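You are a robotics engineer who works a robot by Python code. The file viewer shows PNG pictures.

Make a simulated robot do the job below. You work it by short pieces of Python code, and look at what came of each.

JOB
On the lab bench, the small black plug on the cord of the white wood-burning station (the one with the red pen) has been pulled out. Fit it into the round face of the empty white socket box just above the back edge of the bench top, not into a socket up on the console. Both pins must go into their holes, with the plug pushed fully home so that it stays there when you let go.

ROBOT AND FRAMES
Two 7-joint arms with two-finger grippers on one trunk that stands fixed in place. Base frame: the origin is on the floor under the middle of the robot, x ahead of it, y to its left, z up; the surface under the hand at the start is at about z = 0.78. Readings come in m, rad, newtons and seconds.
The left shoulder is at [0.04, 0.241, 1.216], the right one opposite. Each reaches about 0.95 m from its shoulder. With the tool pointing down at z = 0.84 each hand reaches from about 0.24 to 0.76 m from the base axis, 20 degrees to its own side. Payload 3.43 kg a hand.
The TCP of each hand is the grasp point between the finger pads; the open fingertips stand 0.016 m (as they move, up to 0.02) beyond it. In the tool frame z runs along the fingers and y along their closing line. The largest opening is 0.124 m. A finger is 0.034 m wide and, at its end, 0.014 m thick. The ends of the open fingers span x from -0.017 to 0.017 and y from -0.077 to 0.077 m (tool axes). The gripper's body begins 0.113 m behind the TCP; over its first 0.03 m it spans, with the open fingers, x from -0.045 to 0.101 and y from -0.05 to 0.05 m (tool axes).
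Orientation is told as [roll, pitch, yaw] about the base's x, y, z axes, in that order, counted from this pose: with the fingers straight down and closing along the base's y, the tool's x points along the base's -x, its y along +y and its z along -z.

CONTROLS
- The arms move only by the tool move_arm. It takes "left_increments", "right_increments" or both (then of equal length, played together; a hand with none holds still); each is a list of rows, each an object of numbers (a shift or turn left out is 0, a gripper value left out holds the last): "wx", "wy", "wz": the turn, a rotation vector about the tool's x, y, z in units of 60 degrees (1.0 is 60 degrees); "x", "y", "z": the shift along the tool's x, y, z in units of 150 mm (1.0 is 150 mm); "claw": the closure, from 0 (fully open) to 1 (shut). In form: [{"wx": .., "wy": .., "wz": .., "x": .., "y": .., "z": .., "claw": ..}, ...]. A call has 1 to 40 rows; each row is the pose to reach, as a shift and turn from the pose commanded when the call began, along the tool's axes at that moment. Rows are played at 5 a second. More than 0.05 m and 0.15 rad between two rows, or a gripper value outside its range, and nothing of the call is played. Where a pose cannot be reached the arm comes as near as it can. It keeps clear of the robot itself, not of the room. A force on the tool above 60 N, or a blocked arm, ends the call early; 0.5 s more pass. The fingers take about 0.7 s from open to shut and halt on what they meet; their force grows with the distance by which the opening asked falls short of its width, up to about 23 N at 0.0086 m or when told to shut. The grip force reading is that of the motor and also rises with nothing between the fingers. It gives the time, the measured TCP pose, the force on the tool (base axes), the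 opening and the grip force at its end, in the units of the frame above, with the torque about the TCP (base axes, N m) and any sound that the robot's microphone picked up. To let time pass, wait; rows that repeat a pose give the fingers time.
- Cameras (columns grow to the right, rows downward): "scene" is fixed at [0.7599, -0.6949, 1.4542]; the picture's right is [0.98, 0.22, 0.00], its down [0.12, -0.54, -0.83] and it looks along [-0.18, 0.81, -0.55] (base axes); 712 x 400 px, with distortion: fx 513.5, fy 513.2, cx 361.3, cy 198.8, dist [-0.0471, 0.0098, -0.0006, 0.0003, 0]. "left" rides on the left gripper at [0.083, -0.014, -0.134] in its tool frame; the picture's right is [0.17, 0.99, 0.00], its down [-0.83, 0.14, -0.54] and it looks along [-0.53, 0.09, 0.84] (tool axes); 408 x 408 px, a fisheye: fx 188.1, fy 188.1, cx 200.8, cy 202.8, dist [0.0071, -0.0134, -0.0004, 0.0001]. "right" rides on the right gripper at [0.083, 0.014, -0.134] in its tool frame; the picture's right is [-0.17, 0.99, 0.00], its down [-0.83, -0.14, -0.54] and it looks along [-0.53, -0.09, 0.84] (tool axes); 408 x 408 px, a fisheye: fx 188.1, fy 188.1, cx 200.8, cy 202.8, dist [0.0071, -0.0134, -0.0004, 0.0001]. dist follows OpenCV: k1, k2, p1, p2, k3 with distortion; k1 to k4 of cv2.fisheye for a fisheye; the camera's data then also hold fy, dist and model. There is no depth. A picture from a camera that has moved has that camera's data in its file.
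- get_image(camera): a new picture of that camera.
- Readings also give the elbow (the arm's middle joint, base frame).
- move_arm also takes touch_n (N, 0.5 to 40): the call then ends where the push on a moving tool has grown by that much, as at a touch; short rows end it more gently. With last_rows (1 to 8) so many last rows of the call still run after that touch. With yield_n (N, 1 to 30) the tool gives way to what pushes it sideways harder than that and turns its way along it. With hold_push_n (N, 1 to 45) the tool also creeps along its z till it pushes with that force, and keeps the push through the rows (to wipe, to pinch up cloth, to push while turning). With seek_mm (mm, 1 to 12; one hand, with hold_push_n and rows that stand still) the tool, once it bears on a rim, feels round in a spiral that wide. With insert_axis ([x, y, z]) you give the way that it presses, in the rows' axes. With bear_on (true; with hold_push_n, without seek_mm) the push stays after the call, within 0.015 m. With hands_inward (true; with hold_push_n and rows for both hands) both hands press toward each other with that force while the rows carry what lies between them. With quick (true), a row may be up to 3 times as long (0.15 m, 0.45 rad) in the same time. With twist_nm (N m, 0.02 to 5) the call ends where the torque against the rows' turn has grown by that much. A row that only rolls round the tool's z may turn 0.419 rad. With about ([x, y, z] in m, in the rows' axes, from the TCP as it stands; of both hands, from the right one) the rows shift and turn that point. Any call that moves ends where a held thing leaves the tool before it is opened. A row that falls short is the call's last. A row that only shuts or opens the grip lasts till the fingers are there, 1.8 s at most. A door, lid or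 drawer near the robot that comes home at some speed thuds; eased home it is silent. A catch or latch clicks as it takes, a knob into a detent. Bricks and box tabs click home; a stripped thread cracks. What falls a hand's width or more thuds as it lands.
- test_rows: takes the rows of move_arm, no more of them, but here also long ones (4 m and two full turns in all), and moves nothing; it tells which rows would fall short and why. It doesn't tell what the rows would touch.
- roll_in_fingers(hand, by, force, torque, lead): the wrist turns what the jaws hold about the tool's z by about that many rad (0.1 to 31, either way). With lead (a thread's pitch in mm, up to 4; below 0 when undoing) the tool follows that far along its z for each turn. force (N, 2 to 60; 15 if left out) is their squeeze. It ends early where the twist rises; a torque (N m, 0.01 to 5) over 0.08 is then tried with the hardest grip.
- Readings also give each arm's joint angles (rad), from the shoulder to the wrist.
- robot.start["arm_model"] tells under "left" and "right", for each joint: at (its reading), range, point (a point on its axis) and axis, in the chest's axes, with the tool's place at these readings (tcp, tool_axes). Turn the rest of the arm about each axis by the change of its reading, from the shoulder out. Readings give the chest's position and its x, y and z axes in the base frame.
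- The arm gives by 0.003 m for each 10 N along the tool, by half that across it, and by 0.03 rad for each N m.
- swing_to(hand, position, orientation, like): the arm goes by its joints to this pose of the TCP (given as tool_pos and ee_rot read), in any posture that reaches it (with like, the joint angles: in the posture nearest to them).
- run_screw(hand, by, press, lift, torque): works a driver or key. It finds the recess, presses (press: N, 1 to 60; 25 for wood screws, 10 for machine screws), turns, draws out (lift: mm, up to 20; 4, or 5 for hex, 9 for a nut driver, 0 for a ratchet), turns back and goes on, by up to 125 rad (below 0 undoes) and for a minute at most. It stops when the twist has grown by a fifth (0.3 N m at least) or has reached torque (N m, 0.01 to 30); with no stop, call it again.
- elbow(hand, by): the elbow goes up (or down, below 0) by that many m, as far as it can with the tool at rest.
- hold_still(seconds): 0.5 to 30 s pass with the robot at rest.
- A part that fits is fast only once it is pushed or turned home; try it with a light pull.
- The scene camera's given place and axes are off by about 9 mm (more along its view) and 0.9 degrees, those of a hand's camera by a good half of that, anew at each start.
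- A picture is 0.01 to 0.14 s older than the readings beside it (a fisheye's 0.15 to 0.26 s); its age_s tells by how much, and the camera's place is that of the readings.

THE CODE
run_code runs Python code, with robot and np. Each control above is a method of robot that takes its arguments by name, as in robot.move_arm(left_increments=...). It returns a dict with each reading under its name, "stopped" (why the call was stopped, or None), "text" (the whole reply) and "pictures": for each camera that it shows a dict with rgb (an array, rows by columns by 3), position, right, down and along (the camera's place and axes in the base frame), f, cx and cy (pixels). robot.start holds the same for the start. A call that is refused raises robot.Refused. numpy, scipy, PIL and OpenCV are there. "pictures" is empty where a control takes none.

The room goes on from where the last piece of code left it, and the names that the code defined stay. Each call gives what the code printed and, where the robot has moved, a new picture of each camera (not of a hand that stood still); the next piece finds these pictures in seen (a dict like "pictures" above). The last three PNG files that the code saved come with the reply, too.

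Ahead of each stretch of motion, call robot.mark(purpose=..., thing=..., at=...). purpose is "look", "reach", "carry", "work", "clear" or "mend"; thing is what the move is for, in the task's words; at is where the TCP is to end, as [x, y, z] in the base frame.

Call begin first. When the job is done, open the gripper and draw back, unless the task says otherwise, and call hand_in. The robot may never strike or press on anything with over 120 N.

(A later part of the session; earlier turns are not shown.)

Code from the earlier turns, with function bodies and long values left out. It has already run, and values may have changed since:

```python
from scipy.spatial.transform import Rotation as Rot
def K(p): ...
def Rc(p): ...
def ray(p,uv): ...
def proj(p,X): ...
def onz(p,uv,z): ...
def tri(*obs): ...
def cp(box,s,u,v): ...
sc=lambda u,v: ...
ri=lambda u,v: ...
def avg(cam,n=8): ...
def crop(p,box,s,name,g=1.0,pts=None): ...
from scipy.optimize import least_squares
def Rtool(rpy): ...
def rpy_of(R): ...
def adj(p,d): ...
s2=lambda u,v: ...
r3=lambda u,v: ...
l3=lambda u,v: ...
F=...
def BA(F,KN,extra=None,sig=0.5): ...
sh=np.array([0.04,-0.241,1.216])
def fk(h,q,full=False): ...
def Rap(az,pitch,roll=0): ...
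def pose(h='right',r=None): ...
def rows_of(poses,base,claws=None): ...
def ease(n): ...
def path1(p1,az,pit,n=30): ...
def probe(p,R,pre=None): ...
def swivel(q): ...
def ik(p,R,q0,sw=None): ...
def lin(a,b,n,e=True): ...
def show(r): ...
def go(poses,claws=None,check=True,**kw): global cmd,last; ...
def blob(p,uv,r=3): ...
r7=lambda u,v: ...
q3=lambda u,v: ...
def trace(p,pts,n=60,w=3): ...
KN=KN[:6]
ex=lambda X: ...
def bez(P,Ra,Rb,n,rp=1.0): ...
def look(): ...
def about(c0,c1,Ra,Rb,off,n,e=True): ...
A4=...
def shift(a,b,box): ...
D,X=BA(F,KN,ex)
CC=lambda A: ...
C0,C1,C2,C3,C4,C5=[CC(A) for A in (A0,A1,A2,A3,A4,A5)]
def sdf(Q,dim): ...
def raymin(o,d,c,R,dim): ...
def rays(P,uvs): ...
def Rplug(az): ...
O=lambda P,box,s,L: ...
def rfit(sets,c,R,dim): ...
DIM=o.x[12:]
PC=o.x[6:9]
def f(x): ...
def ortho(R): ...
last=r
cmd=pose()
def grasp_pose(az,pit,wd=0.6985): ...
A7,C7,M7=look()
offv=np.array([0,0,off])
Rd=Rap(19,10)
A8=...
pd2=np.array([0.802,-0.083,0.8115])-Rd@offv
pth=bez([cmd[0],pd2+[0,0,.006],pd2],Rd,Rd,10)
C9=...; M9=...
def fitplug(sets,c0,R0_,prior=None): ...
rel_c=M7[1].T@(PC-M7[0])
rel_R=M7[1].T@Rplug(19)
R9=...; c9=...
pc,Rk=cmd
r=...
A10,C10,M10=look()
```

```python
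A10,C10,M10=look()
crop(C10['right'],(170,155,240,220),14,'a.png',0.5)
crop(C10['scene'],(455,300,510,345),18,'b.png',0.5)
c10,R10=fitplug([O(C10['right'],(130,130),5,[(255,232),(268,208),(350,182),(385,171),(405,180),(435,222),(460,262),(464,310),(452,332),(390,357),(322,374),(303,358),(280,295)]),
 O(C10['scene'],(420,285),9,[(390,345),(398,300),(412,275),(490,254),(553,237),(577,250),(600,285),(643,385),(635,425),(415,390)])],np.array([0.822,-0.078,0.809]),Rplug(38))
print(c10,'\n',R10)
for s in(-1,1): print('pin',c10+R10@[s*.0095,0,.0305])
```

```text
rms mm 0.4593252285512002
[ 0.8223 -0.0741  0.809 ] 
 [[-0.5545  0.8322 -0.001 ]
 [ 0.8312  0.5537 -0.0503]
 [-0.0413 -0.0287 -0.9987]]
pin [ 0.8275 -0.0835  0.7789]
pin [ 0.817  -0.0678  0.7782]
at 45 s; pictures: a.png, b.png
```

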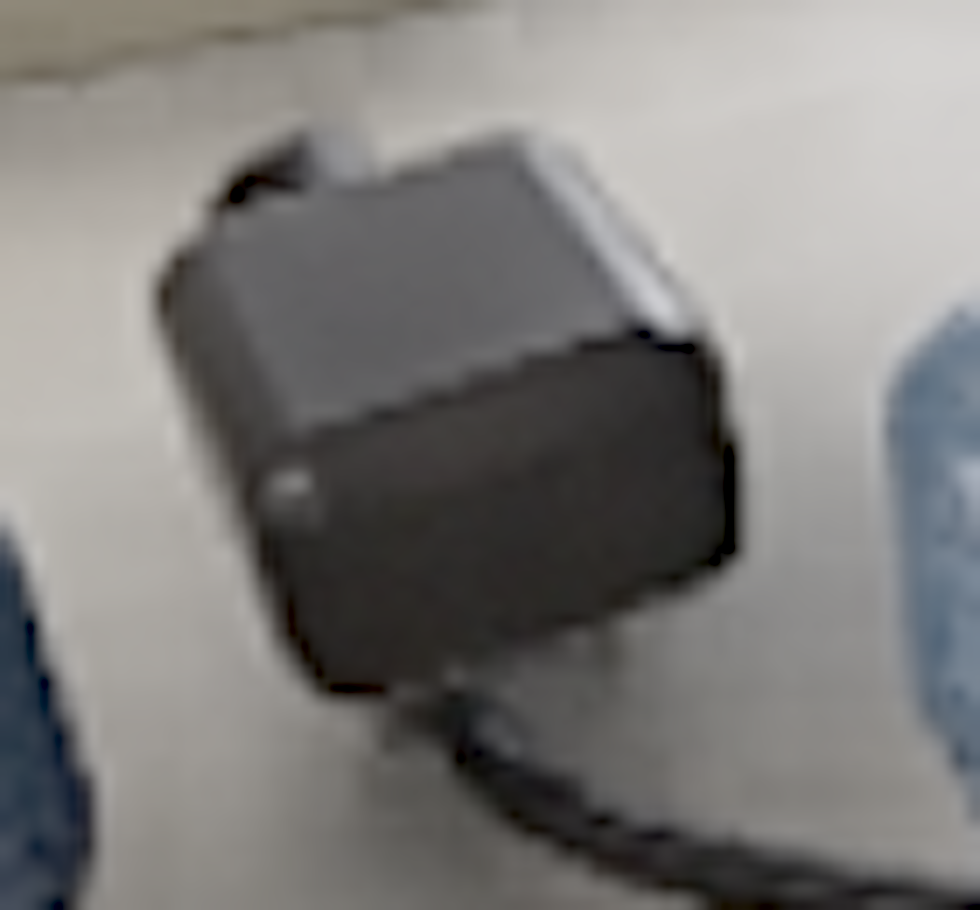

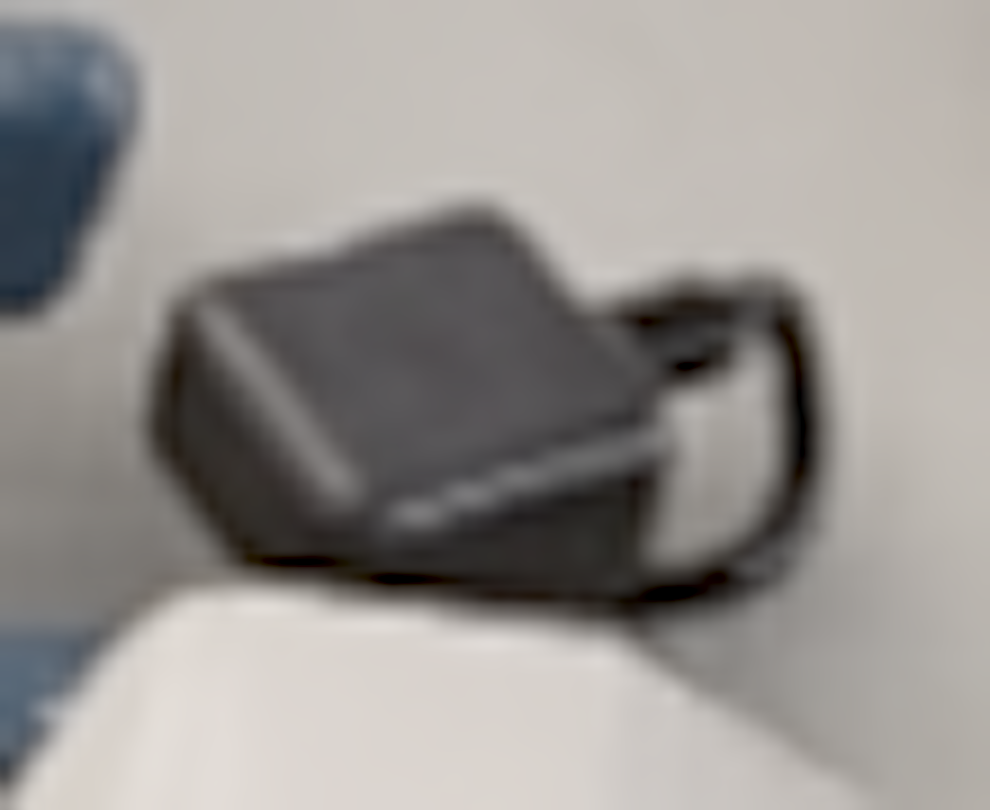

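```python
for uv in [(400,730),(600,665)]: print('pin tip rel',R10.T@(onz(C10['right'],cp((170,155),14,*uv),0.780)-c10))
R10l=Rplug(33.7); cap=np.array([0,0,0.012]); capw=c10+R10l@[0,0.002,-0.002]
for az in [28,33]:
    for pit in [58,60,62,64,66]:
        R=Rap(az,pit,180); print(az,pit,round(np.linalg.norm(capw-R[:,2]*.257-sh),4),end=' | ')
    print()
qn=np.array(last['right_joint angles'])
pl=np.array([0.775,-0.06,0.90]); Rl=Rap(21,0)
ql,e=ik(pl,Rl,qn,-74); print('lifted',ql,e)
Rp=Rap(33,52,180); pp=np.array([0.80,-0.07,0.895])
for sw in [-50,-25,0]:
    qp,e=ik(pp,Rp,np.array([1.2,0.11,-1.3,0.83,1.36,-1.2,0.9]),sw); print(sw,qp,e)
    for s in np.linspace(0,1,9):
        p,R,pts=fk('right',ql+(qp-ql)*s,True); print('  ',p.round(3),R[:,2].round(2),'cam',(p+R@[.101,0,-.134]).round(3),'w',pts[5].round(3))
```

```text
pin tip rel [0.0107 0.0002 0.0286]
pin tip rel [-0.0064 -0.0001  0.0293]
28 58 0.6973 | 28 60 0.7031 | 28 62 0.7092 | 28 64 0.7155 | 28 66 0.7221 | 
33 58 0.7016 | 33 60 0.7072 | 33 62 0.713 | 33 64 0.719 | 33 66 0.7253 | 
lifted [ 0.4671  0.0739 -0.3982  1.2451 -2.746   0.0989 -0.2059] 7.624173232628967e-08
-50 [ 1.0414  0.1594 -0.7222  0.9299  1.1416 -1.2869  0.2196] 1.0017778688397387e-08
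   [ 0.775 -0.06   0.9  ] [ 0.93  0.36 -0.  ] cam [ 0.65  -0.108  1.001] w [ 0.546 -0.148  0.9  ]
   [ 0.794 -0.063  0.958] [0.93 0.33 0.15] cam [ 0.669 -0.15   1.029] w [ 0.566 -0.144  0.92 ]
   [ 0.817 -0.09   0.998] [0.95 0.21 0.23] cam [ 0.69  -0.195  1.033] w [ 0.584 -0.142  0.941]
   [ 0.841 -0.127  1.011] [0.98 0.05 0.2 ] cam [ 0.709 -0.231  1.015] w [ 0.601 -0.14   0.963]
   [ 0.862 -0.159  0.996] [ 1.   -0.08  0.04] cam [ 0.721 -0.249  0.984] w [ 0.618 -0.14   0.986]
   [ 0.872 -0.171  0.962] [ 0.97 -0.12 -0.2 ] cam [ 0.722 -0.247  0.951] w [ 0.633 -0.141  1.01 ]
   [ 0.865 -0.158  0.923] [ 0.89 -0.06 -0.46] cam [ 0.712 -0.226  0.927] w [ 0.648 -0.144  1.035]
   [ 0.841 -0.122  0.896] [ 0.73  0.1  -0.67] cam [ 0.691 -0.193  0.921] w [ 0.661 -0.147  1.061]
   [ 0.8   -0.07   0.895] [ 0.52  0.34 -0.79] cam [ 0.664 -0.158  0.938] w [ 0.673 -0.152  1.088]
-25 [ 1.1941  0.2695 -1.1503  0.9299  1.3871 -1.0866  0.2959] 1.3348703364838287e-08
   [ 0.775 -0.06   0.9  ] [ 0.93  0.36 -0.  ] cam [ 0.65  -0.108  1.001] w [ 0.546 -0.148  0.9  ]
   [ 0.79  -0.042  0.956] [0.91 0.38 0.13] cam [ 0.672 -0.136  1.03 ] w [ 0.566 -0.136  0.923]
   [ 0.81  -0.048  0.995] [0.93 0.32 0.2 ] cam [ 0.699 -0.167  1.034] w [ 0.584 -0.127  0.946]
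   [ 0.835 -0.066  1.009] [0.96 0.23 0.17] cam [ 0.724 -0.191  1.018] w [ 0.6   -0.122  0.969]
   [ 0.859 -0.086  0.998] [0.99 0.14 0.03] cam [ 0.74  -0.204  0.988] w [ 0.616 -0.12   0.991]
   [ 0.871 -0.1    0.968] [ 0.98  0.09 -0.18] cam [ 0.741 -0.205  0.954] w [ 0.631 -0.122  1.014]
   [ 0.866 -0.102  0.932] [ 0.9   0.11 -0.43] cam [ 0.726 -0.195  0.929] w [ 0.646 -0.128  1.037]
   [ 0.841 -0.092  0.903] [ 0.74  0.19 -0.65] cam [ 0.698 -0.178  0.922] w [ 0.66  -0.138  1.062]
   [ 0.8   -0.07   0.895] [ 0.52  0.34 -0.79] cam [ 0.664 -0.158  0.938] w [ 0.673 -0.152  1.088]
0 [ 1.3837  0.3057 -1.5997  0.9299  1.6474 -0.8553  0.311 ] 2.1865255082969818e-08
   [ 0.775 -0.06   0.9  ] [ 0.93  0.36 -0.  ] cam [ 0.65  -0.108  1.001] w [ 0.546 -0.148  0.9  ]
   [ 0.785 -0.015  0.957] [0.89 0.44 0.11] cam [ 0.674 -0.115  1.033] w [ 0.566 -0.122  0.929]
   [0.798 0.006 0.994] [0.88 0.44 0.16] cam [ 0.704 -0.126  1.039] w [ 0.582 -0.103  0.955]
   [0.818 0.01  1.007] [0.9  0.41 0.12] cam [ 0.733 -0.134  1.022] w [ 0.597 -0.091  0.977]
   [0.839 0.002 0.995] [ 0.93  0.37 -0.01] cam [ 0.751 -0.14   0.99 ] w [ 0.611 -0.087  0.997]
   [ 0.851 -0.013  0.965] [ 0.92  0.32 -0.21] cam [ 0.75  -0.146  0.954] w [ 0.625 -0.091  1.017]
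   [ 0.849 -0.033  0.93 ] [ 0.85  0.29 -0.44] cam [ 0.731 -0.153  0.928] w [ 0.641 -0.104  1.037]
   [ 0.831 -0.054  0.902] [ 0.71  0.29 -0.65] cam [ 0.699 -0.158  0.92 ] w [ 0.657 -0.124  1.06 ]
   [ 0.8   -0.07   0.895] [ 0.52  0.34 -0.79] cam [ 0.664 -0.158  0.938] w [ 0.673 -0.152  1.088]
at 45 s; pictures: none, as the robot has not moved
```

```python
capw=c10+R10l@[0,-0.003,-0.002]; Rg=Rap(30,59.5,180); pg=capw-Rg@cap; print(pg,np.linalg.norm(pg-Rg[:,2]*.245-sh))
pl=np.array([0.755,-0.065,0.89]); Rl=Rap(21,0)
Rp=Rap(31,54,180); pp=np.array([0.775,-0.075,0.905])
robot.mark(purpose='reach',thing='small black plug',at=pg.tolist())
r=go(bez([cmd[0],cmd[0]+[-0.015,-0.003,0.04],pl],cmd[1],Rl,8))
ql=np.array(last['right_joint angles'])
qp,e=ik(pp,Rp,np.array([1.2,0.11,-1.3,0.83,1.36,-1.2,0.9]),-12); print(qp,e)
for s in np.linspace(0,1,9):
    p,R,pts=fk('right',ql+(qp-ql)*s,True); print('  ',p.round(3),R[:,2].round(2),'cam',(p+R@[.101,0,-.134]).round(3),'w',pts[5].round(3))
```

```text
[ 0.8145 -0.0788  0.8214] 0.6987974233368764
t 46.9 stop None p [ 0.7548 -0.0658  0.8914] az 21.1 pit 0.2 ytilt 0.3 F [-0.4, -0.2, -0.3] T [0.0, -0.04, 0.04] gap 0.0567 gf 0.1 q [0.387, 0.052, -0.328, 1.321, -2.468, 0.143, -0.578] sw -78
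  > right joints allow a turn about the tool's z of: [1.222, -2.793]
[ 1.2914  0.3661 -1.3776  1.0973  1.4599 -1.0693  0.5035] 1.0718789189944915e-08
   [ 0.754 -0.066  0.891] [ 0.93  0.36 -0.  ] cam [ 0.629 -0.114  0.992] w [ 0.525 -0.154  0.892]
   [ 0.771 -0.037  0.961] [0.91 0.39 0.14] cam [ 0.654 -0.134  1.032] w [ 0.548 -0.134  0.925]
   [ 0.789 -0.028  1.006] [0.91 0.37 0.2 ] cam [ 0.684 -0.154  1.043] w [ 0.567 -0.118  0.956]
   [ 0.812 -0.03   1.024] [0.93 0.32 0.16] cam [ 0.714 -0.166  1.029] w [ 0.583 -0.108  0.983]
   [ 0.832 -0.035  1.016] [0.96 0.28 0.03] cam [ 0.732 -0.169  1.001] w [ 0.597 -0.103  1.008]
   [ 0.844 -0.043  0.989] [ 0.95  0.25 -0.18] cam [ 0.732 -0.167  0.968] w [ 0.611 -0.105  1.032]
   [ 0.839 -0.053  0.953] [ 0.88  0.24 -0.41] cam [ 0.713 -0.163  0.944] w [ 0.625 -0.113  1.055]
   [ 0.815 -0.065  0.921] [ 0.72  0.26 -0.64] cam [ 0.678 -0.16   0.937] w [ 0.638 -0.128  1.078]
   [ 0.775 -0.075  0.905] [ 0.5   0.3  -0.81] cam [ 0.637 -0.158  0.954] w [ 0.652 -0.149  1.103]
at 47 s; pictures: scene, right
```

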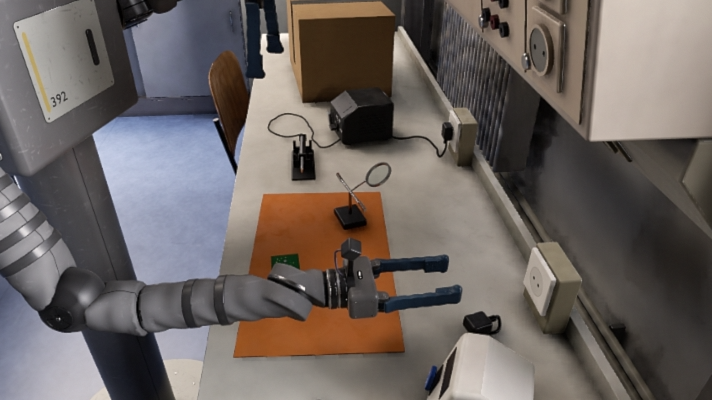

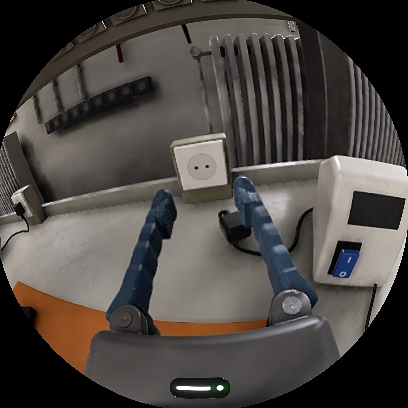

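```python
A11,C11,M11=look()
o,d1=ray(C0['scene'],cp((0,0),2,1177,282)); _,d2=ray(C0['scene'],cp((0,0),2,890,0)); n=np.cross(d1,d2)
zs=[]
for uv in [(140,22),(200,10),(80,52)]:
    o2,d=ray(C11['right'],uv); Y=o2+d*((o-o2)@n)/(d@n); print('console',Y); zs.append(Y[2])
if min(zs)>1.12:
    r=robot.swing_to(hand='right',position=pp.tolist(),orientation=rpy_of(Rp).tolist(),like=qp.tolist()); last=r; show(r); cmd=(pp,Rp)
    A12,C12,M12=look()
    crop(C12['right'],(100,140,320,340),5,'a.png',0.6,[c10])
else: crop(C11['right'],(0,0,408,200),3,'a.png',0.6)
```

```text
console [0.8991 0.0529 1.1361]
console [ 0.934  -0.0374  1.1332]
console [0.8628 0.1713 1.1324]
t 52.5 stop None p [ 0.7741 -0.0746  0.9051] az 31.0 pit 54.2 ytilt 0.1 F [0.4, 0.2, -0.4] T [0.02, 0.01, -0.02] gap 0.0567 gf 0.0 q [1.272, 0.361, -1.337, 1.101, 1.442, -1.1, 0.51] sw -14
at 52 s; pictures: scene, right, a.png
```

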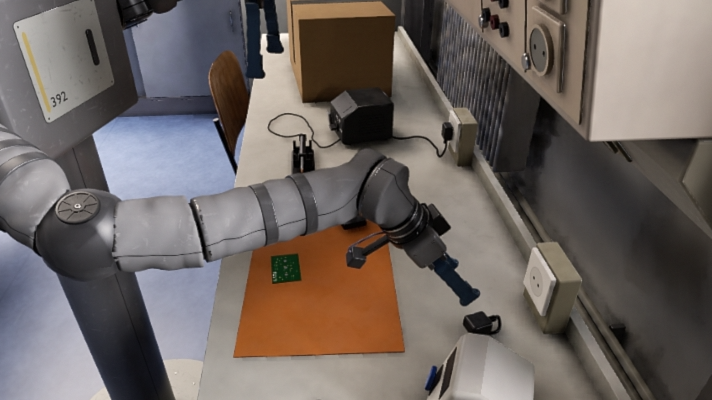

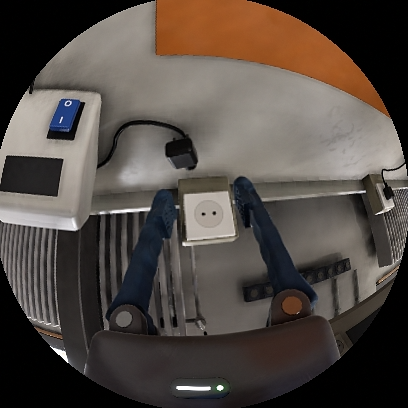

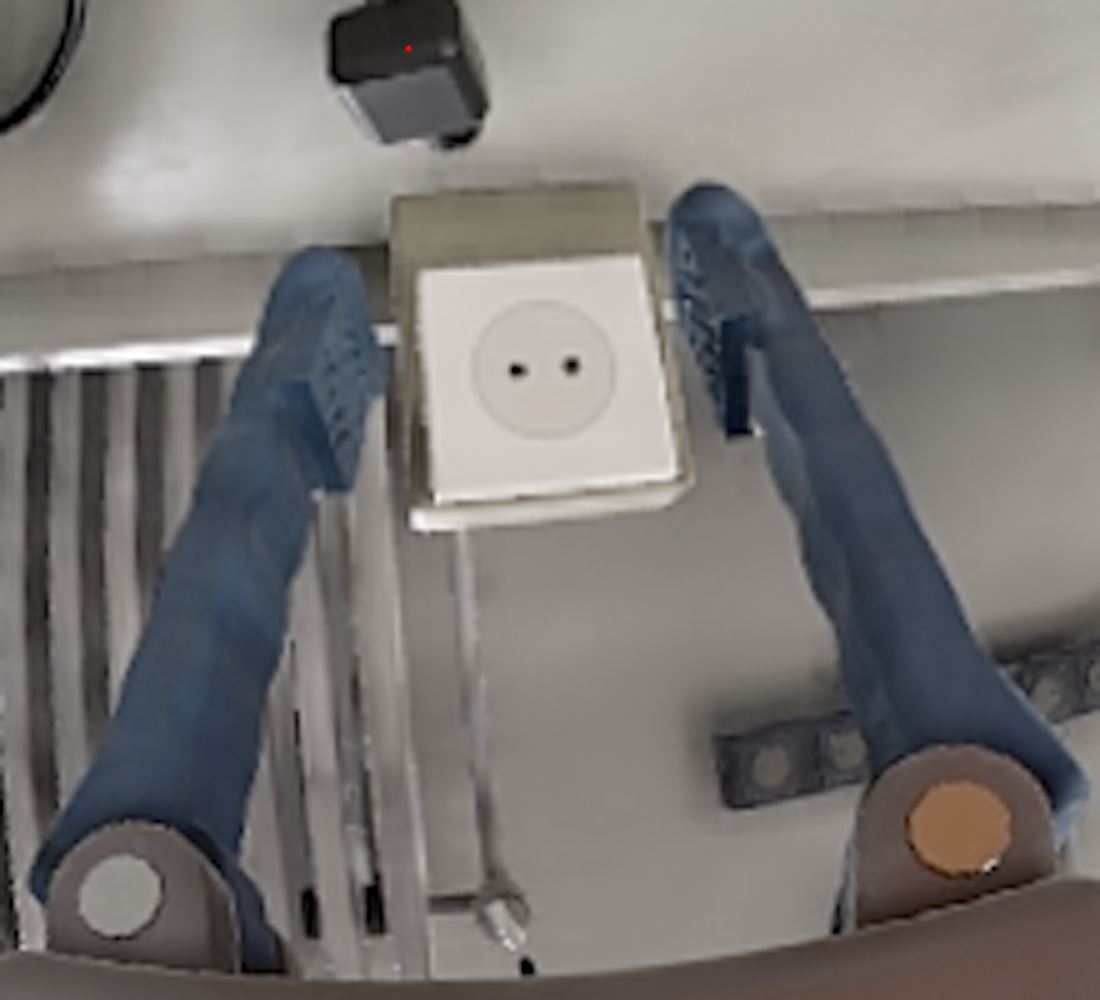

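```python
for A in [A7,A8,A11,A12]:
    for n in ['hL','hR']: F[n].append(('right',A['right'],blob(A['right'],proj(adj(A['right'],D['right']),X[n]),5)))
F['m2'].append(('right',A12['right'],np.array([155.5,54.5])))
import io,contextlib
buf=io.StringIO()
with contextlib.redirect_stdout(buf): D,X=BA(F,KN,ex)
print('\n'.join(l for l in buf.getvalue().split('\n') if l[:2] in('co','hL','hR','m2','tc') or l[0]=='['))
C10,C11,C12=CC(A10),CC(A11),CC(A12)
def outline(P,c,R,n=48):
    u0=proj(P,c); out=[]
    for a in np.linspace(0,2*np.pi,n,endpoint=False):
        d=np.array([np.cos(a),np.sin(a)]); lo,hi=0,45
        for _ in range(11):
            m=(lo+hi)/2; o,dd=rays(P,[u0+d*m])
            if raymin(o,dd,c,R,DIM)[0]<0: lo=m
            else: hi=m
        out.append(u0+d*lo)
    return out
def pins(c,R): return [c+R@[s*.0095,0,.0305] for s in(-1,1)]
crop(C12['right'],(150,115,215,180),14,'a.png',0.5,outline(C12['right'],c10,R10l)+pins(c10,R10l))
crop(C12['scene'],(455,300,510,345),18,'b.png',0.5,outline(C12['scene'],c10,R10l))
```

```text
cost 47.812106187679795 {'scene': array([-0.0012,  0.0004, -0.0007, -0.0051,  0.0003, -0.0181]), 'right': array([-0.0022, -0.0038, -0.0072,  0.0014, -0.0014,  0.0118]), 'left': array([ 0.0002,  0.0004, -0.0038,  0.0026,  0.0016, -0.002 ])}
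m2 [ 0.7113 -0.1359  0.7816] [0.0008 0.0006 0.0013] [(0.3, 0.2), (-0.3, 0.2), (0.2, 0.3), (-0.7, -0.2), (-0.2, -1.2)]
tc [ 0.4998 -0.5219  0.7798] [0.0029 0.0033 0.0023] [(-0.0, 0.5), (0.1, -0.4)]
hL [0.9073 0.0084 0.8598] [0.001  0.0009 0.001 ] [(0.2, -0.1), (-0.1, 0.0), (-0.3, 0.9), (-0.2, 0.1), (-0.7, 0.2), (0.8, -1.0), (0.6, -1.0), (1.5, 0.5), (0.2, -1.2)]
hR [ 0.9135 -0.0097  0.8599] [0.0011 0.0008 0.001 ] [(0.3, -0.1), (0.1, -0.1), (-0.4, 0.9), (-0.2, 0.2), (-0.7, 0.2), (1.0, -1.2), (0.5, -1.1), (1.4, 0.3), (0.1, -1.2)]
tc2 [ 1.0933 -0.3164  0.7799] [0.0039 0.0026 0.0025] [(-0.2, 0.0), (-0.4, -0.0)]
[ 1.3 -0.1] [-0.3  1.2] [-0.1  1. ] [-0.1  1.3] [ 0.4 -0.6] [ 0.3 -1.5] [-1.1  0.6] [ 0.2 -0.7] [-0.6  1.1] [-0.5  1.7] [1.6 1. ]
at 52 s; pictures: a.png, b.png
```

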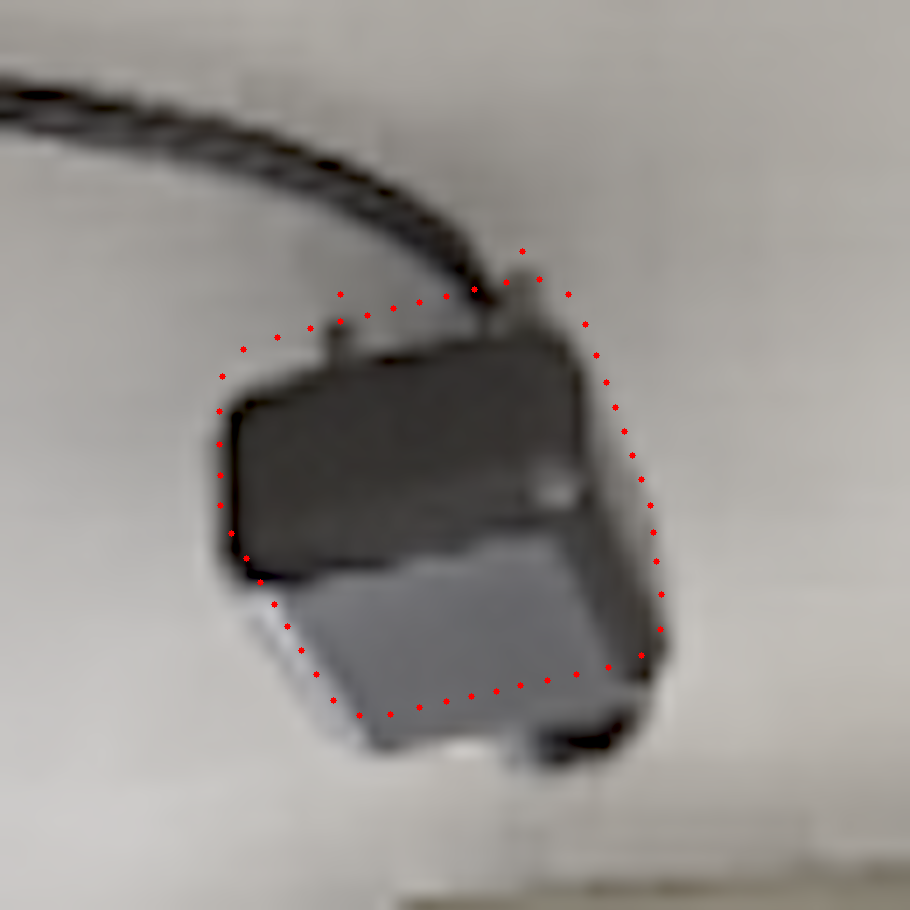

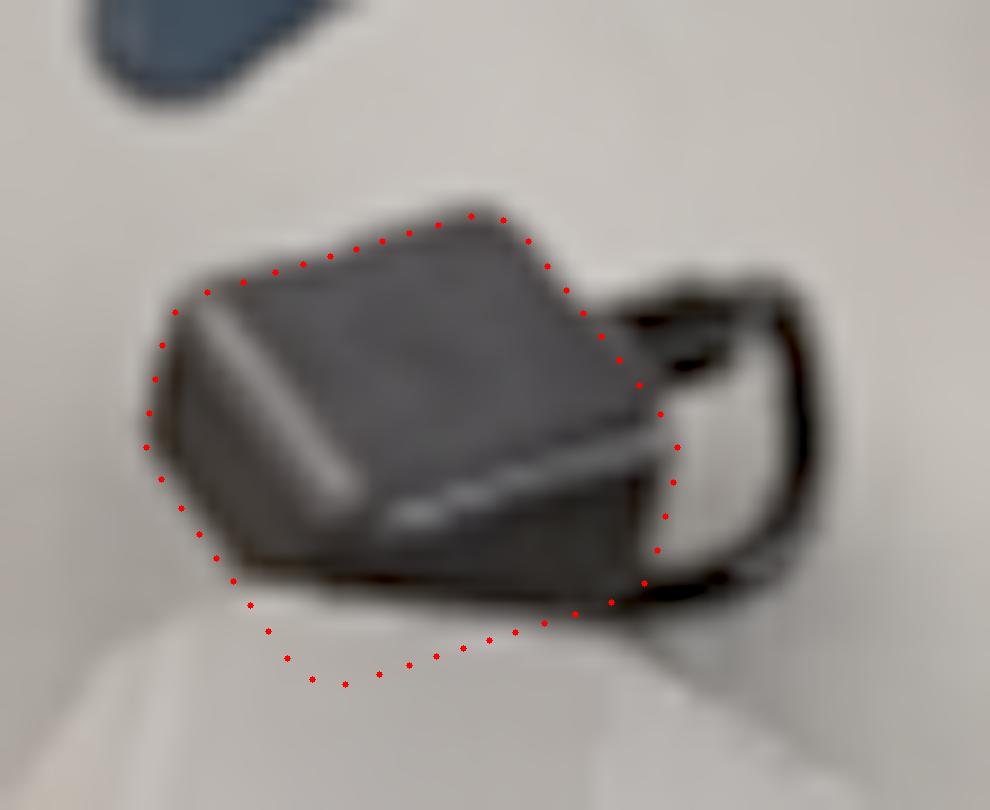

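```python
sS=O(C12['scene'],(455,300),18,[(148,425),(158,350),(188,280),(340,246),(475,203),(520,222),(565,290),(648,540),(200,510)])
sR=O(C12['right'],(150,115),14,[(222,420),(250,392),(400,352),(550,335),(585,380),(625,510),(667,640),(655,680),(450,737),(375,755),(221,540),(220,480)])
c12,R12=fitplug([sS,sR],c10,R10l,0.05); print(c12,'\n',R12)
capw=c12+R10l@[0,-0.0035,-0.002]; capw[2]=0.8125; Rg=Rap(30,59.2,180); pg=capw-Rg@cap; print(pg,np.linalg.norm(pg-Rg[:,2]*.245-sh))
robot.mark(purpose='reach',thing='small black plug',at=pg.tolist())
r=go(bez([cmd[0],pg-Rg[:,2]*0.05,pg],cmd[1],Rg,13,0.8))
if r:
    A13,C13,M13=look()
    crop(C13['right'],(140,135,270,245),8,'a.png',0.5,outline(C13['right'],c12,R12)+pins(c12,R12))
    crop(C13['scene'],(440,280,520,345),13,'b.png',0.5)
```

```text
rms mm 0.6896800150255286
[ 0.8221 -0.0747  0.8132] 
 [[-0.5588  0.8291  0.0166]
 [ 0.8189  0.5549 -0.1464]
 [-0.1306 -0.0682 -0.9891]]
[ 0.8139 -0.0797  0.8228] 0.6968798841105169
t 55.7 stop None p [ 0.8148 -0.079   0.8224] az 30.6 pit 59.3 ytilt 0.2 F [0.5, 0.6, -0.2] T [0.03, 0.0, 0.02] gap 0.0567 gf 0.0 q [1.244, 0.038, -1.244, 0.394, 1.559, -1.007, 0.023] sw -21
  > right joints allow a turn about the tool's z of: [2.967, -2.967]
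at 56 s; pictures: scene, right, a.png, b.png
```

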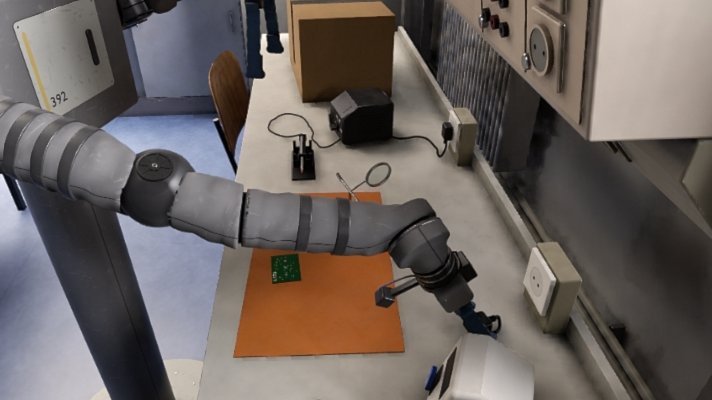

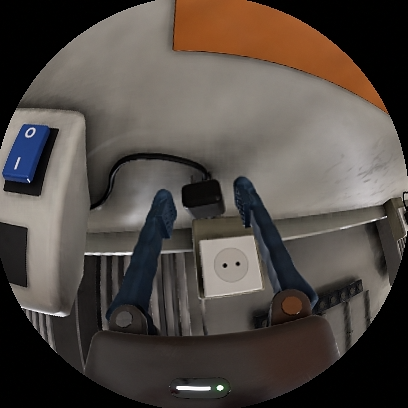

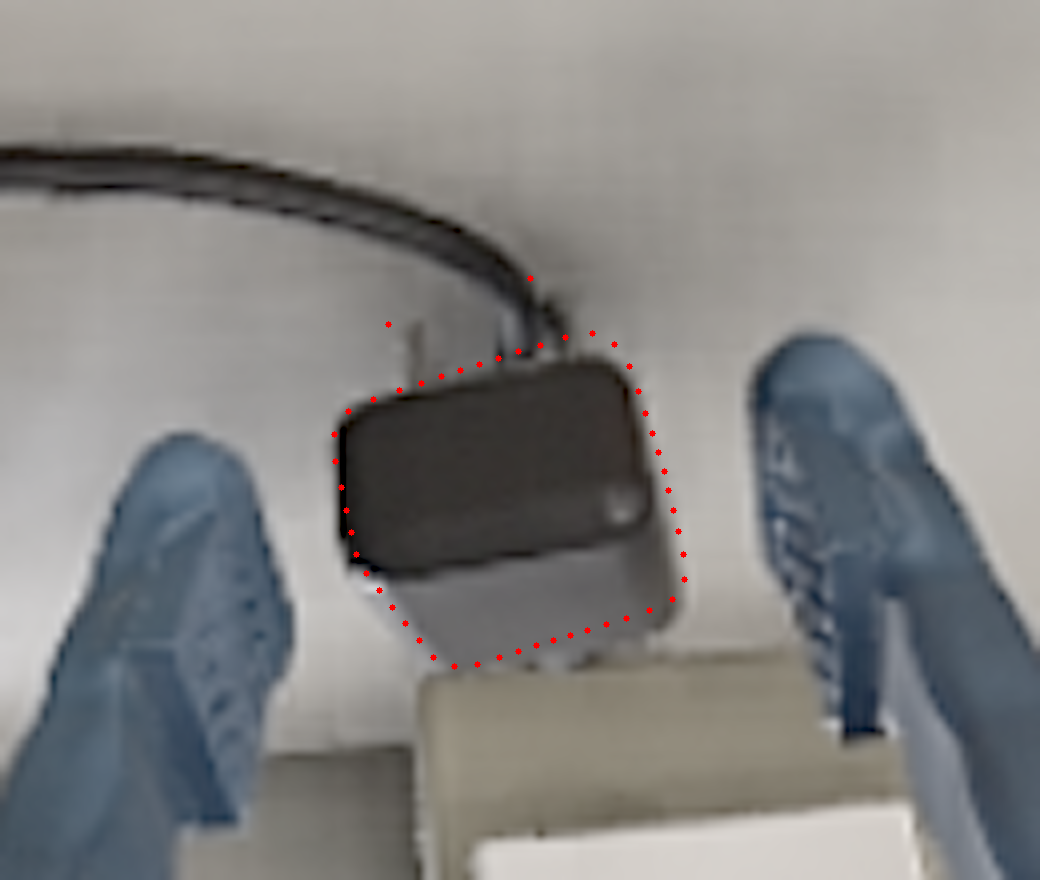

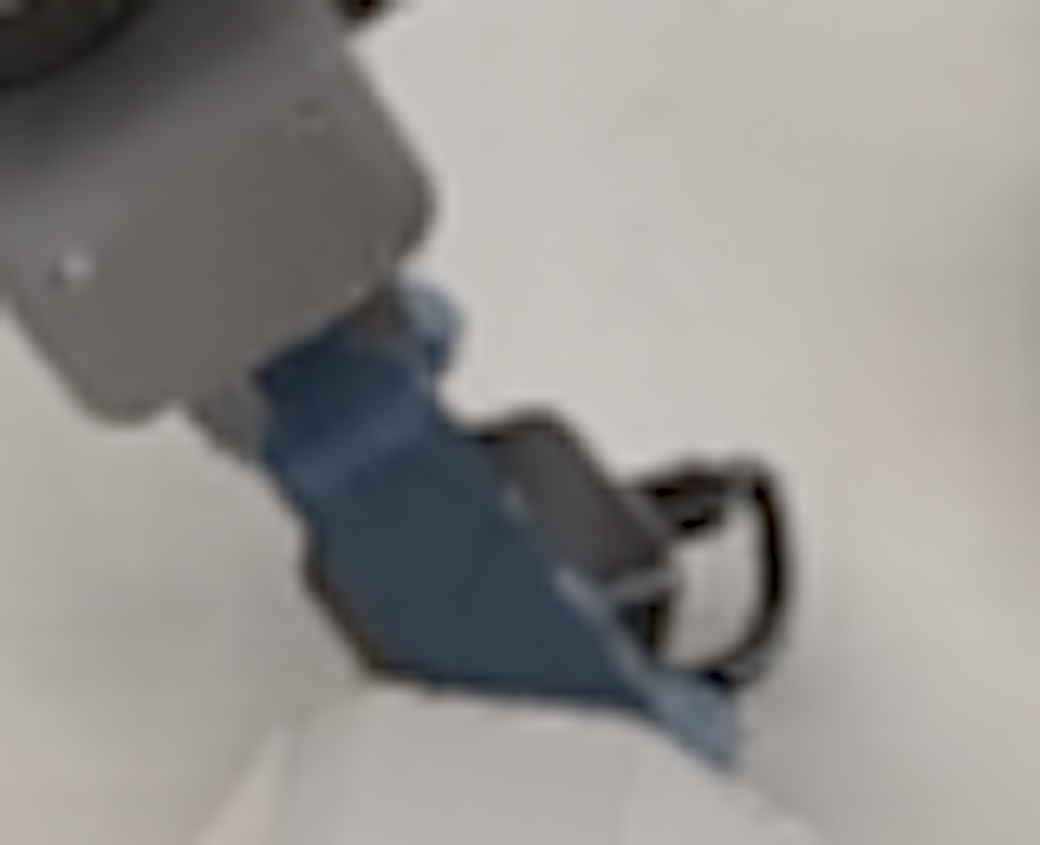

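```python
r=go([cmd]*2,[1,1])
A14,C14,M14=look()
AZ=16.3; nS=np.array([np.cos(np.radians(AZ)),np.sin(np.radians(AZ)),0]); lS=np.array([-nS[1],nS[0],0]); H=(X['hL']+X['hR'])/2
ppi=H-nS*0.075+[0,0,0.011]
Pb=[cmd[0],cmd[0]+[-0.015,0.0,0.06],ppi-nS*0.04+[0,0,0.005],ppi]
def turn(s):
    Q=Pb
    while len(Q)>1: Q=[a+(b-a)*s for a,b in zip(Q,Q[1:])]
    u=np.clip((s-0.06)/0.94,0,1)
    return Q[0],Rap(30+(AZ-30)*s,59.2+(31-59.2)*s,180*(1-u))
full=[turn(s) for s in np.arange(1,33)/32]
print(robot.test_rows(right_increments=rows_of(full,cmd))['text'])
for p,R in full[3::4]: print(p,p+R@[.101,.014,-.125])
if r['right_finger_gap']>0.03:
    robot.mark(purpose='carry',thing='small black plug',at=ppi.tolist())
    r=go(full[:14])
    A15,C15,M15=look()
    crop(C15['right'],(100,100,320,320),5,'a.png',0.5)
    crop(C15['scene'],(420,240,560,365),8,'b.png',0.5)
```

```text
t 56.9 stop None p [ 0.8149 -0.0786  0.8223] az 30.3 pit 59.3 ytilt 0.2 F [0.7, -0.1, -0.5] T [0.0, -0.01, 0.0] gap 0.0372 gf 23.1 q [1.243, 0.038, -1.246, 0.398, 1.553, -1.005, 0.037] sw -21
  > right joints allow a turn about the tool's z of: [2.967, -2.967]
every row is in reach
[ 0.809  -0.0777  0.8423] [ 0.6769 -0.158   0.8882]
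[ 0.806  -0.0722  0.8563] [ 0.6959 -0.1817  0.9   ]
[ 0.8049 -0.0643  0.8657] [ 0.7216 -0.192   0.9184]
[ 0.8061 -0.0549  0.8712] [ 0.7483 -0.1874  0.9428]
[ 0.8098 -0.045   0.8737] [ 0.7707 -0.1681  0.9703]
[ 0.8163 -0.0355  0.8739] [ 0.7853 -0.1361  0.9961]
[ 0.8257 -0.0274  0.8727] [ 0.7911 -0.0952  1.0149]
[ 0.8384 -0.0217  0.8709] [ 0.7894 -0.0506  1.0218]
t 60.2 stop None p [ 0.8044 -0.0609  0.8688] az 23.8 pit 46.7 ytilt -40.8 F [-0.2, 0.6, -1.1] T [0.02, 0.03, 0.0] gap 0.0368 gf 21.6 q [1.25, 0.293, -1.457, 0.997, 1.211, -0.827, -0.595] sw -9
  > right joints allow a turn about the tool's z of: [4.363, -2.443]
at 60 s; pictures: scene, right, a.png, b.png
```

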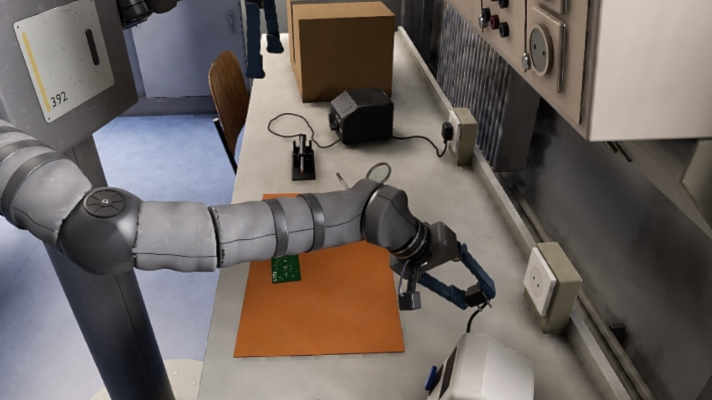

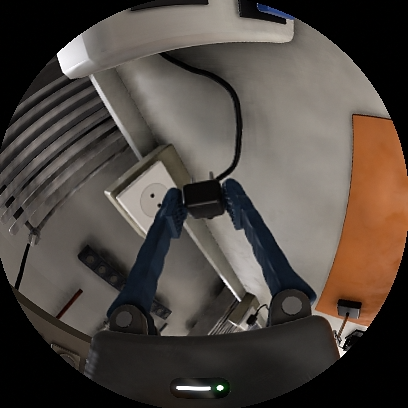

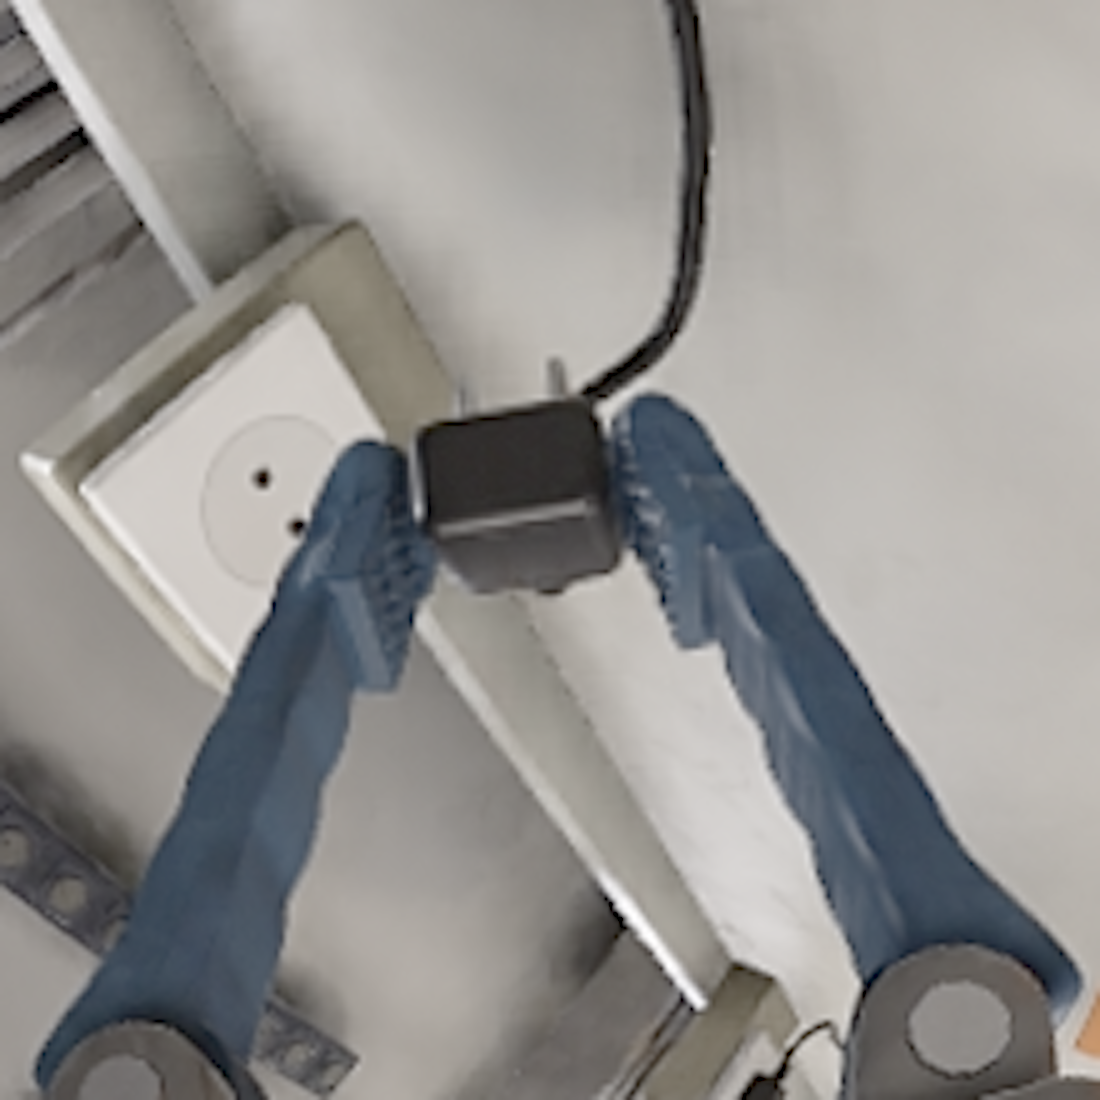

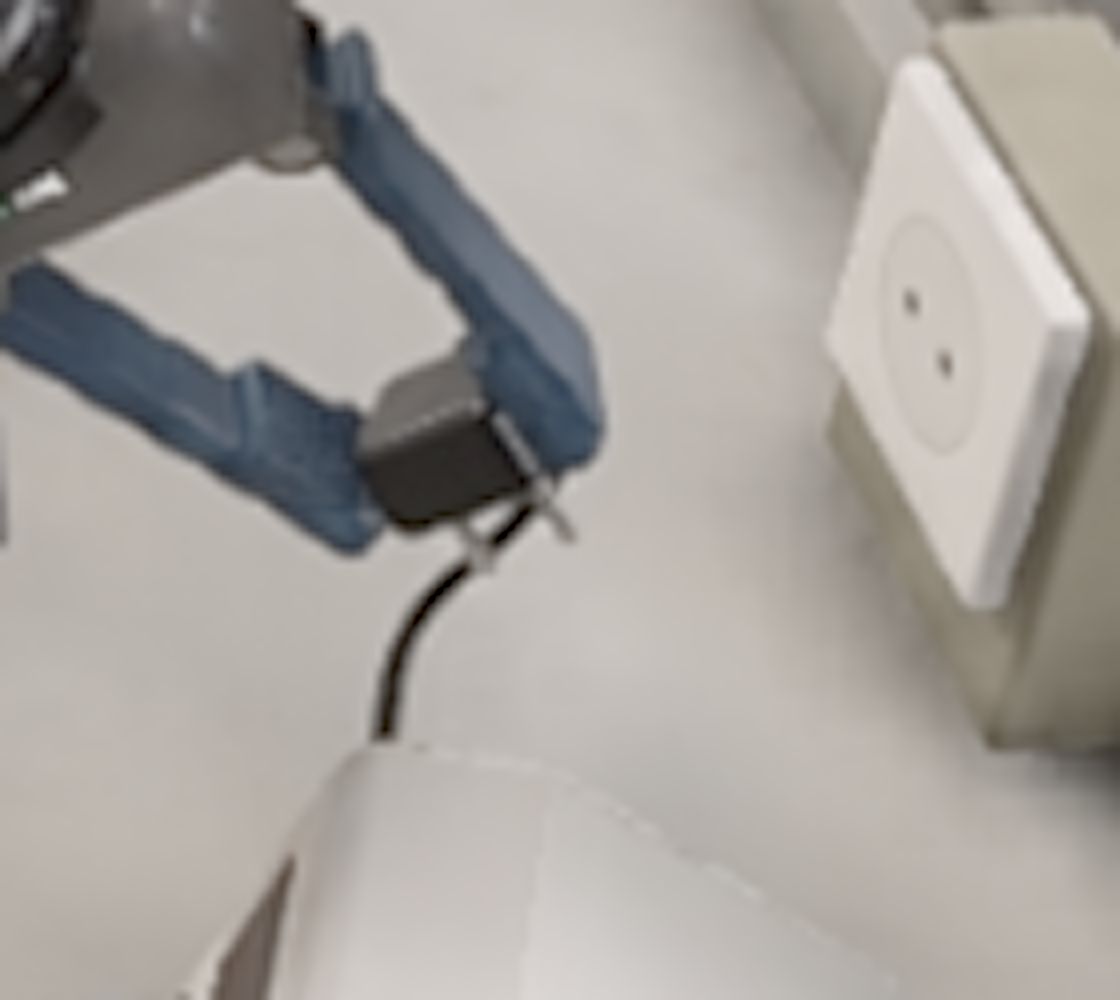

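```python
r=go([turn(14/32+18/32*s) for s in np.r_[np.arange(1,17)/18,0.94,0.98,1.0]])
A16,C16,M16=look()
crop(C16['right'],(140,110,280,250),7,'a.png',0.6)
crop(C16['scene'],(460,240,590,365),8,'b.png',0.6)
```

```text
t 64.6 stop None p [ 0.8389 -0.0219  0.8701] az 16.4 pit 30.8 ytilt -0.1 F [-0.1, 0.2, -0.5] T [0.06, 0.03, -0.05] gap 0.0366 gf 22.0 q [1.361, 0.162, -1.908, 0.908, 0.578, -0.511, -1.597] sw 15
  > right joints allow a turn about the tool's z of: [4.712, -2.094]
at 65 s; pictures: scene, right, a.png, b.png
```

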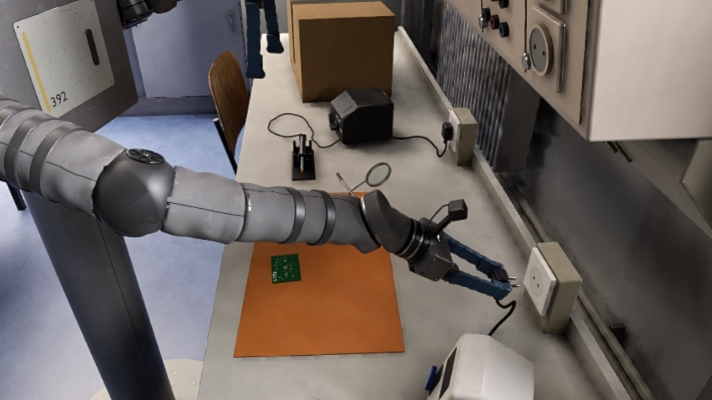

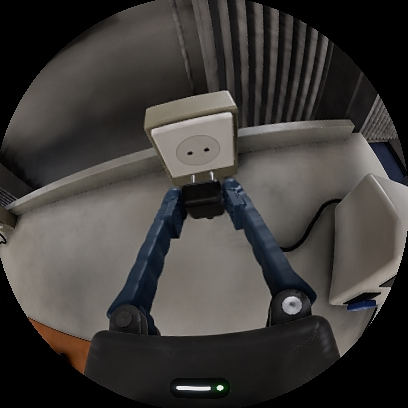

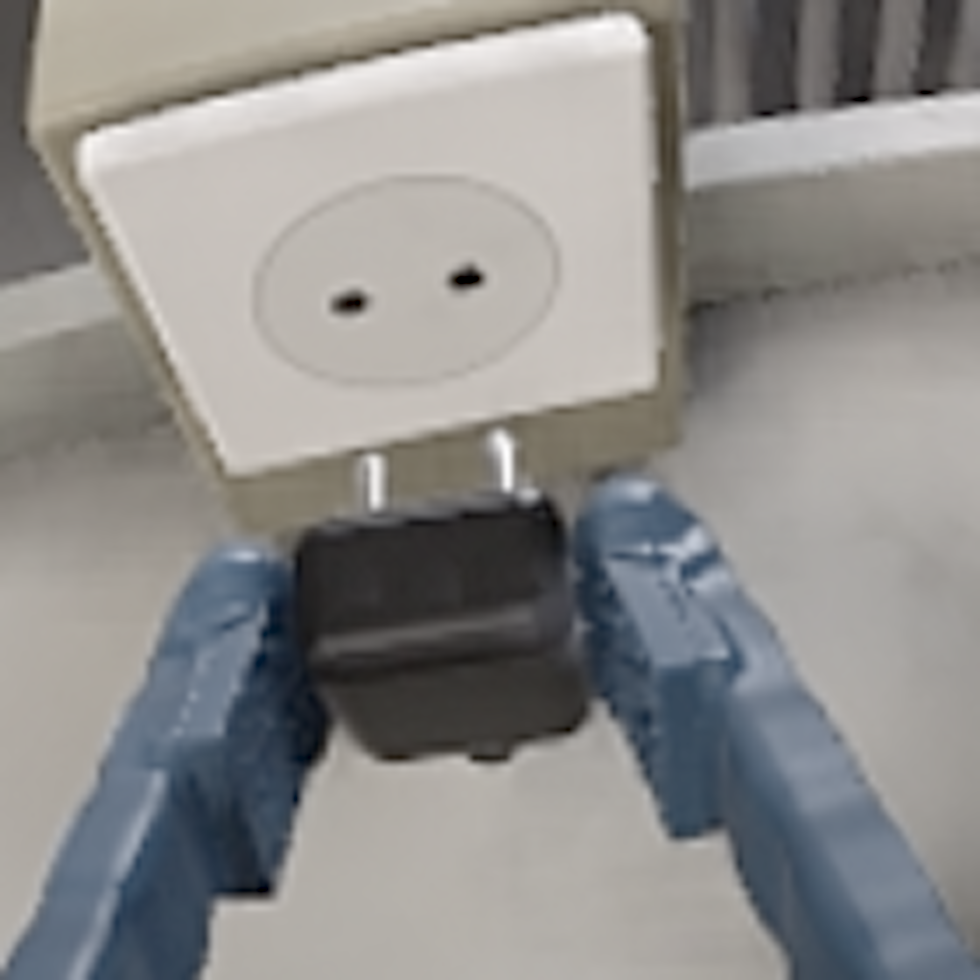

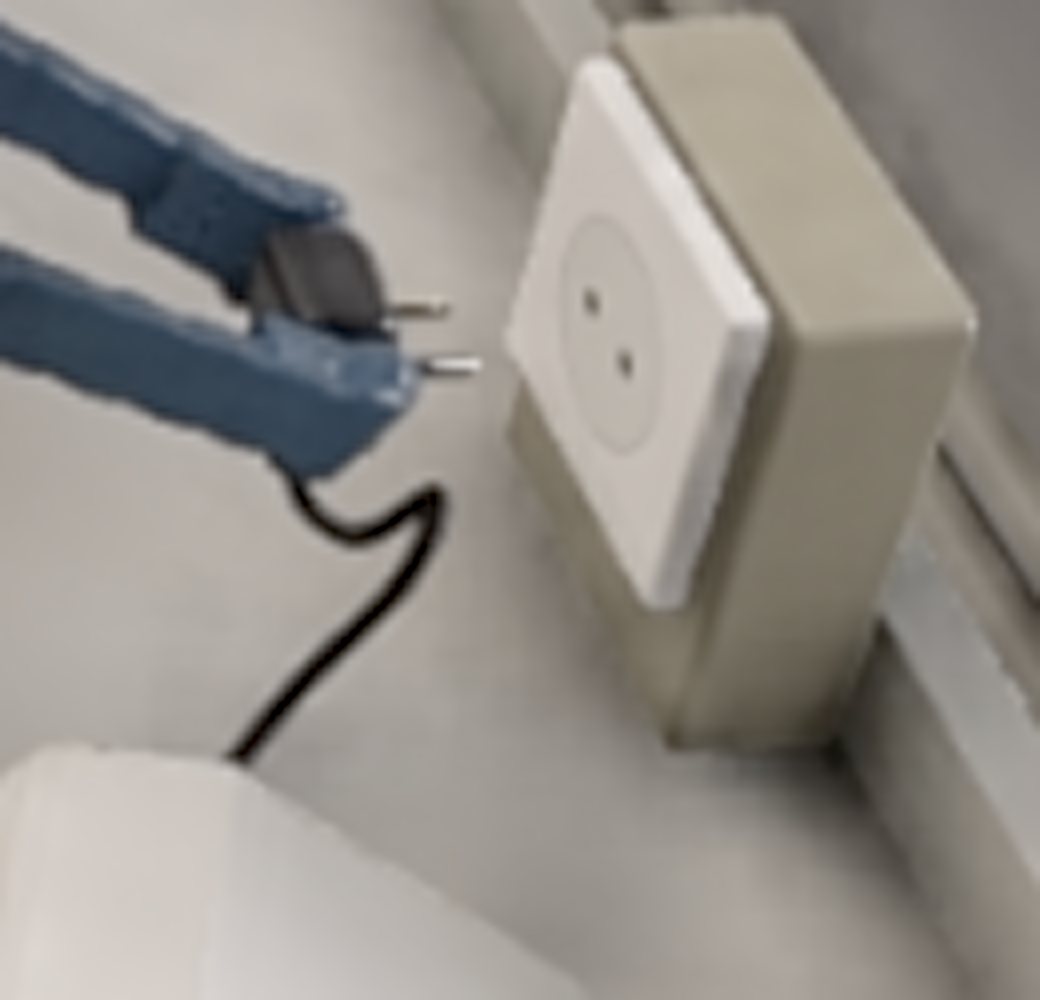

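```python
crop(C16['right'],(180,160,225,195),22,'a.png',0.9)
crop(C16['scene'],(500,268,545,295),22,'b.png',1.0)
def holes(C):
    out=[]
    for n in ['hL','hR']:
        ob=[(C[c],blob(C[c],proj(C[c],X[n]),5 if c=='right' else 3)) for c in ['scene','right']]; Y,e=tri(*ob); out.append(Y); print(n,Y,[o[1] for o in ob],e)
    return out
h16=holes(C16)
```

```text
hL [0.9076 0.0089 0.8602] [array([533.4772, 277.3518]), array([189.5596, 152.8503])] [array([ 0.4346, -0.4213]), array([0.3869, 0.8038])]
hR [ 0.9137 -0.0094  0.8603] [array([537.6512, 285.059 ]), array([206.1181, 149.3426])] [array([ 0.4721, -0.433 ]), array([0.3833, 0.8504])]
at 65 s; pictures: a.png, b.png
```

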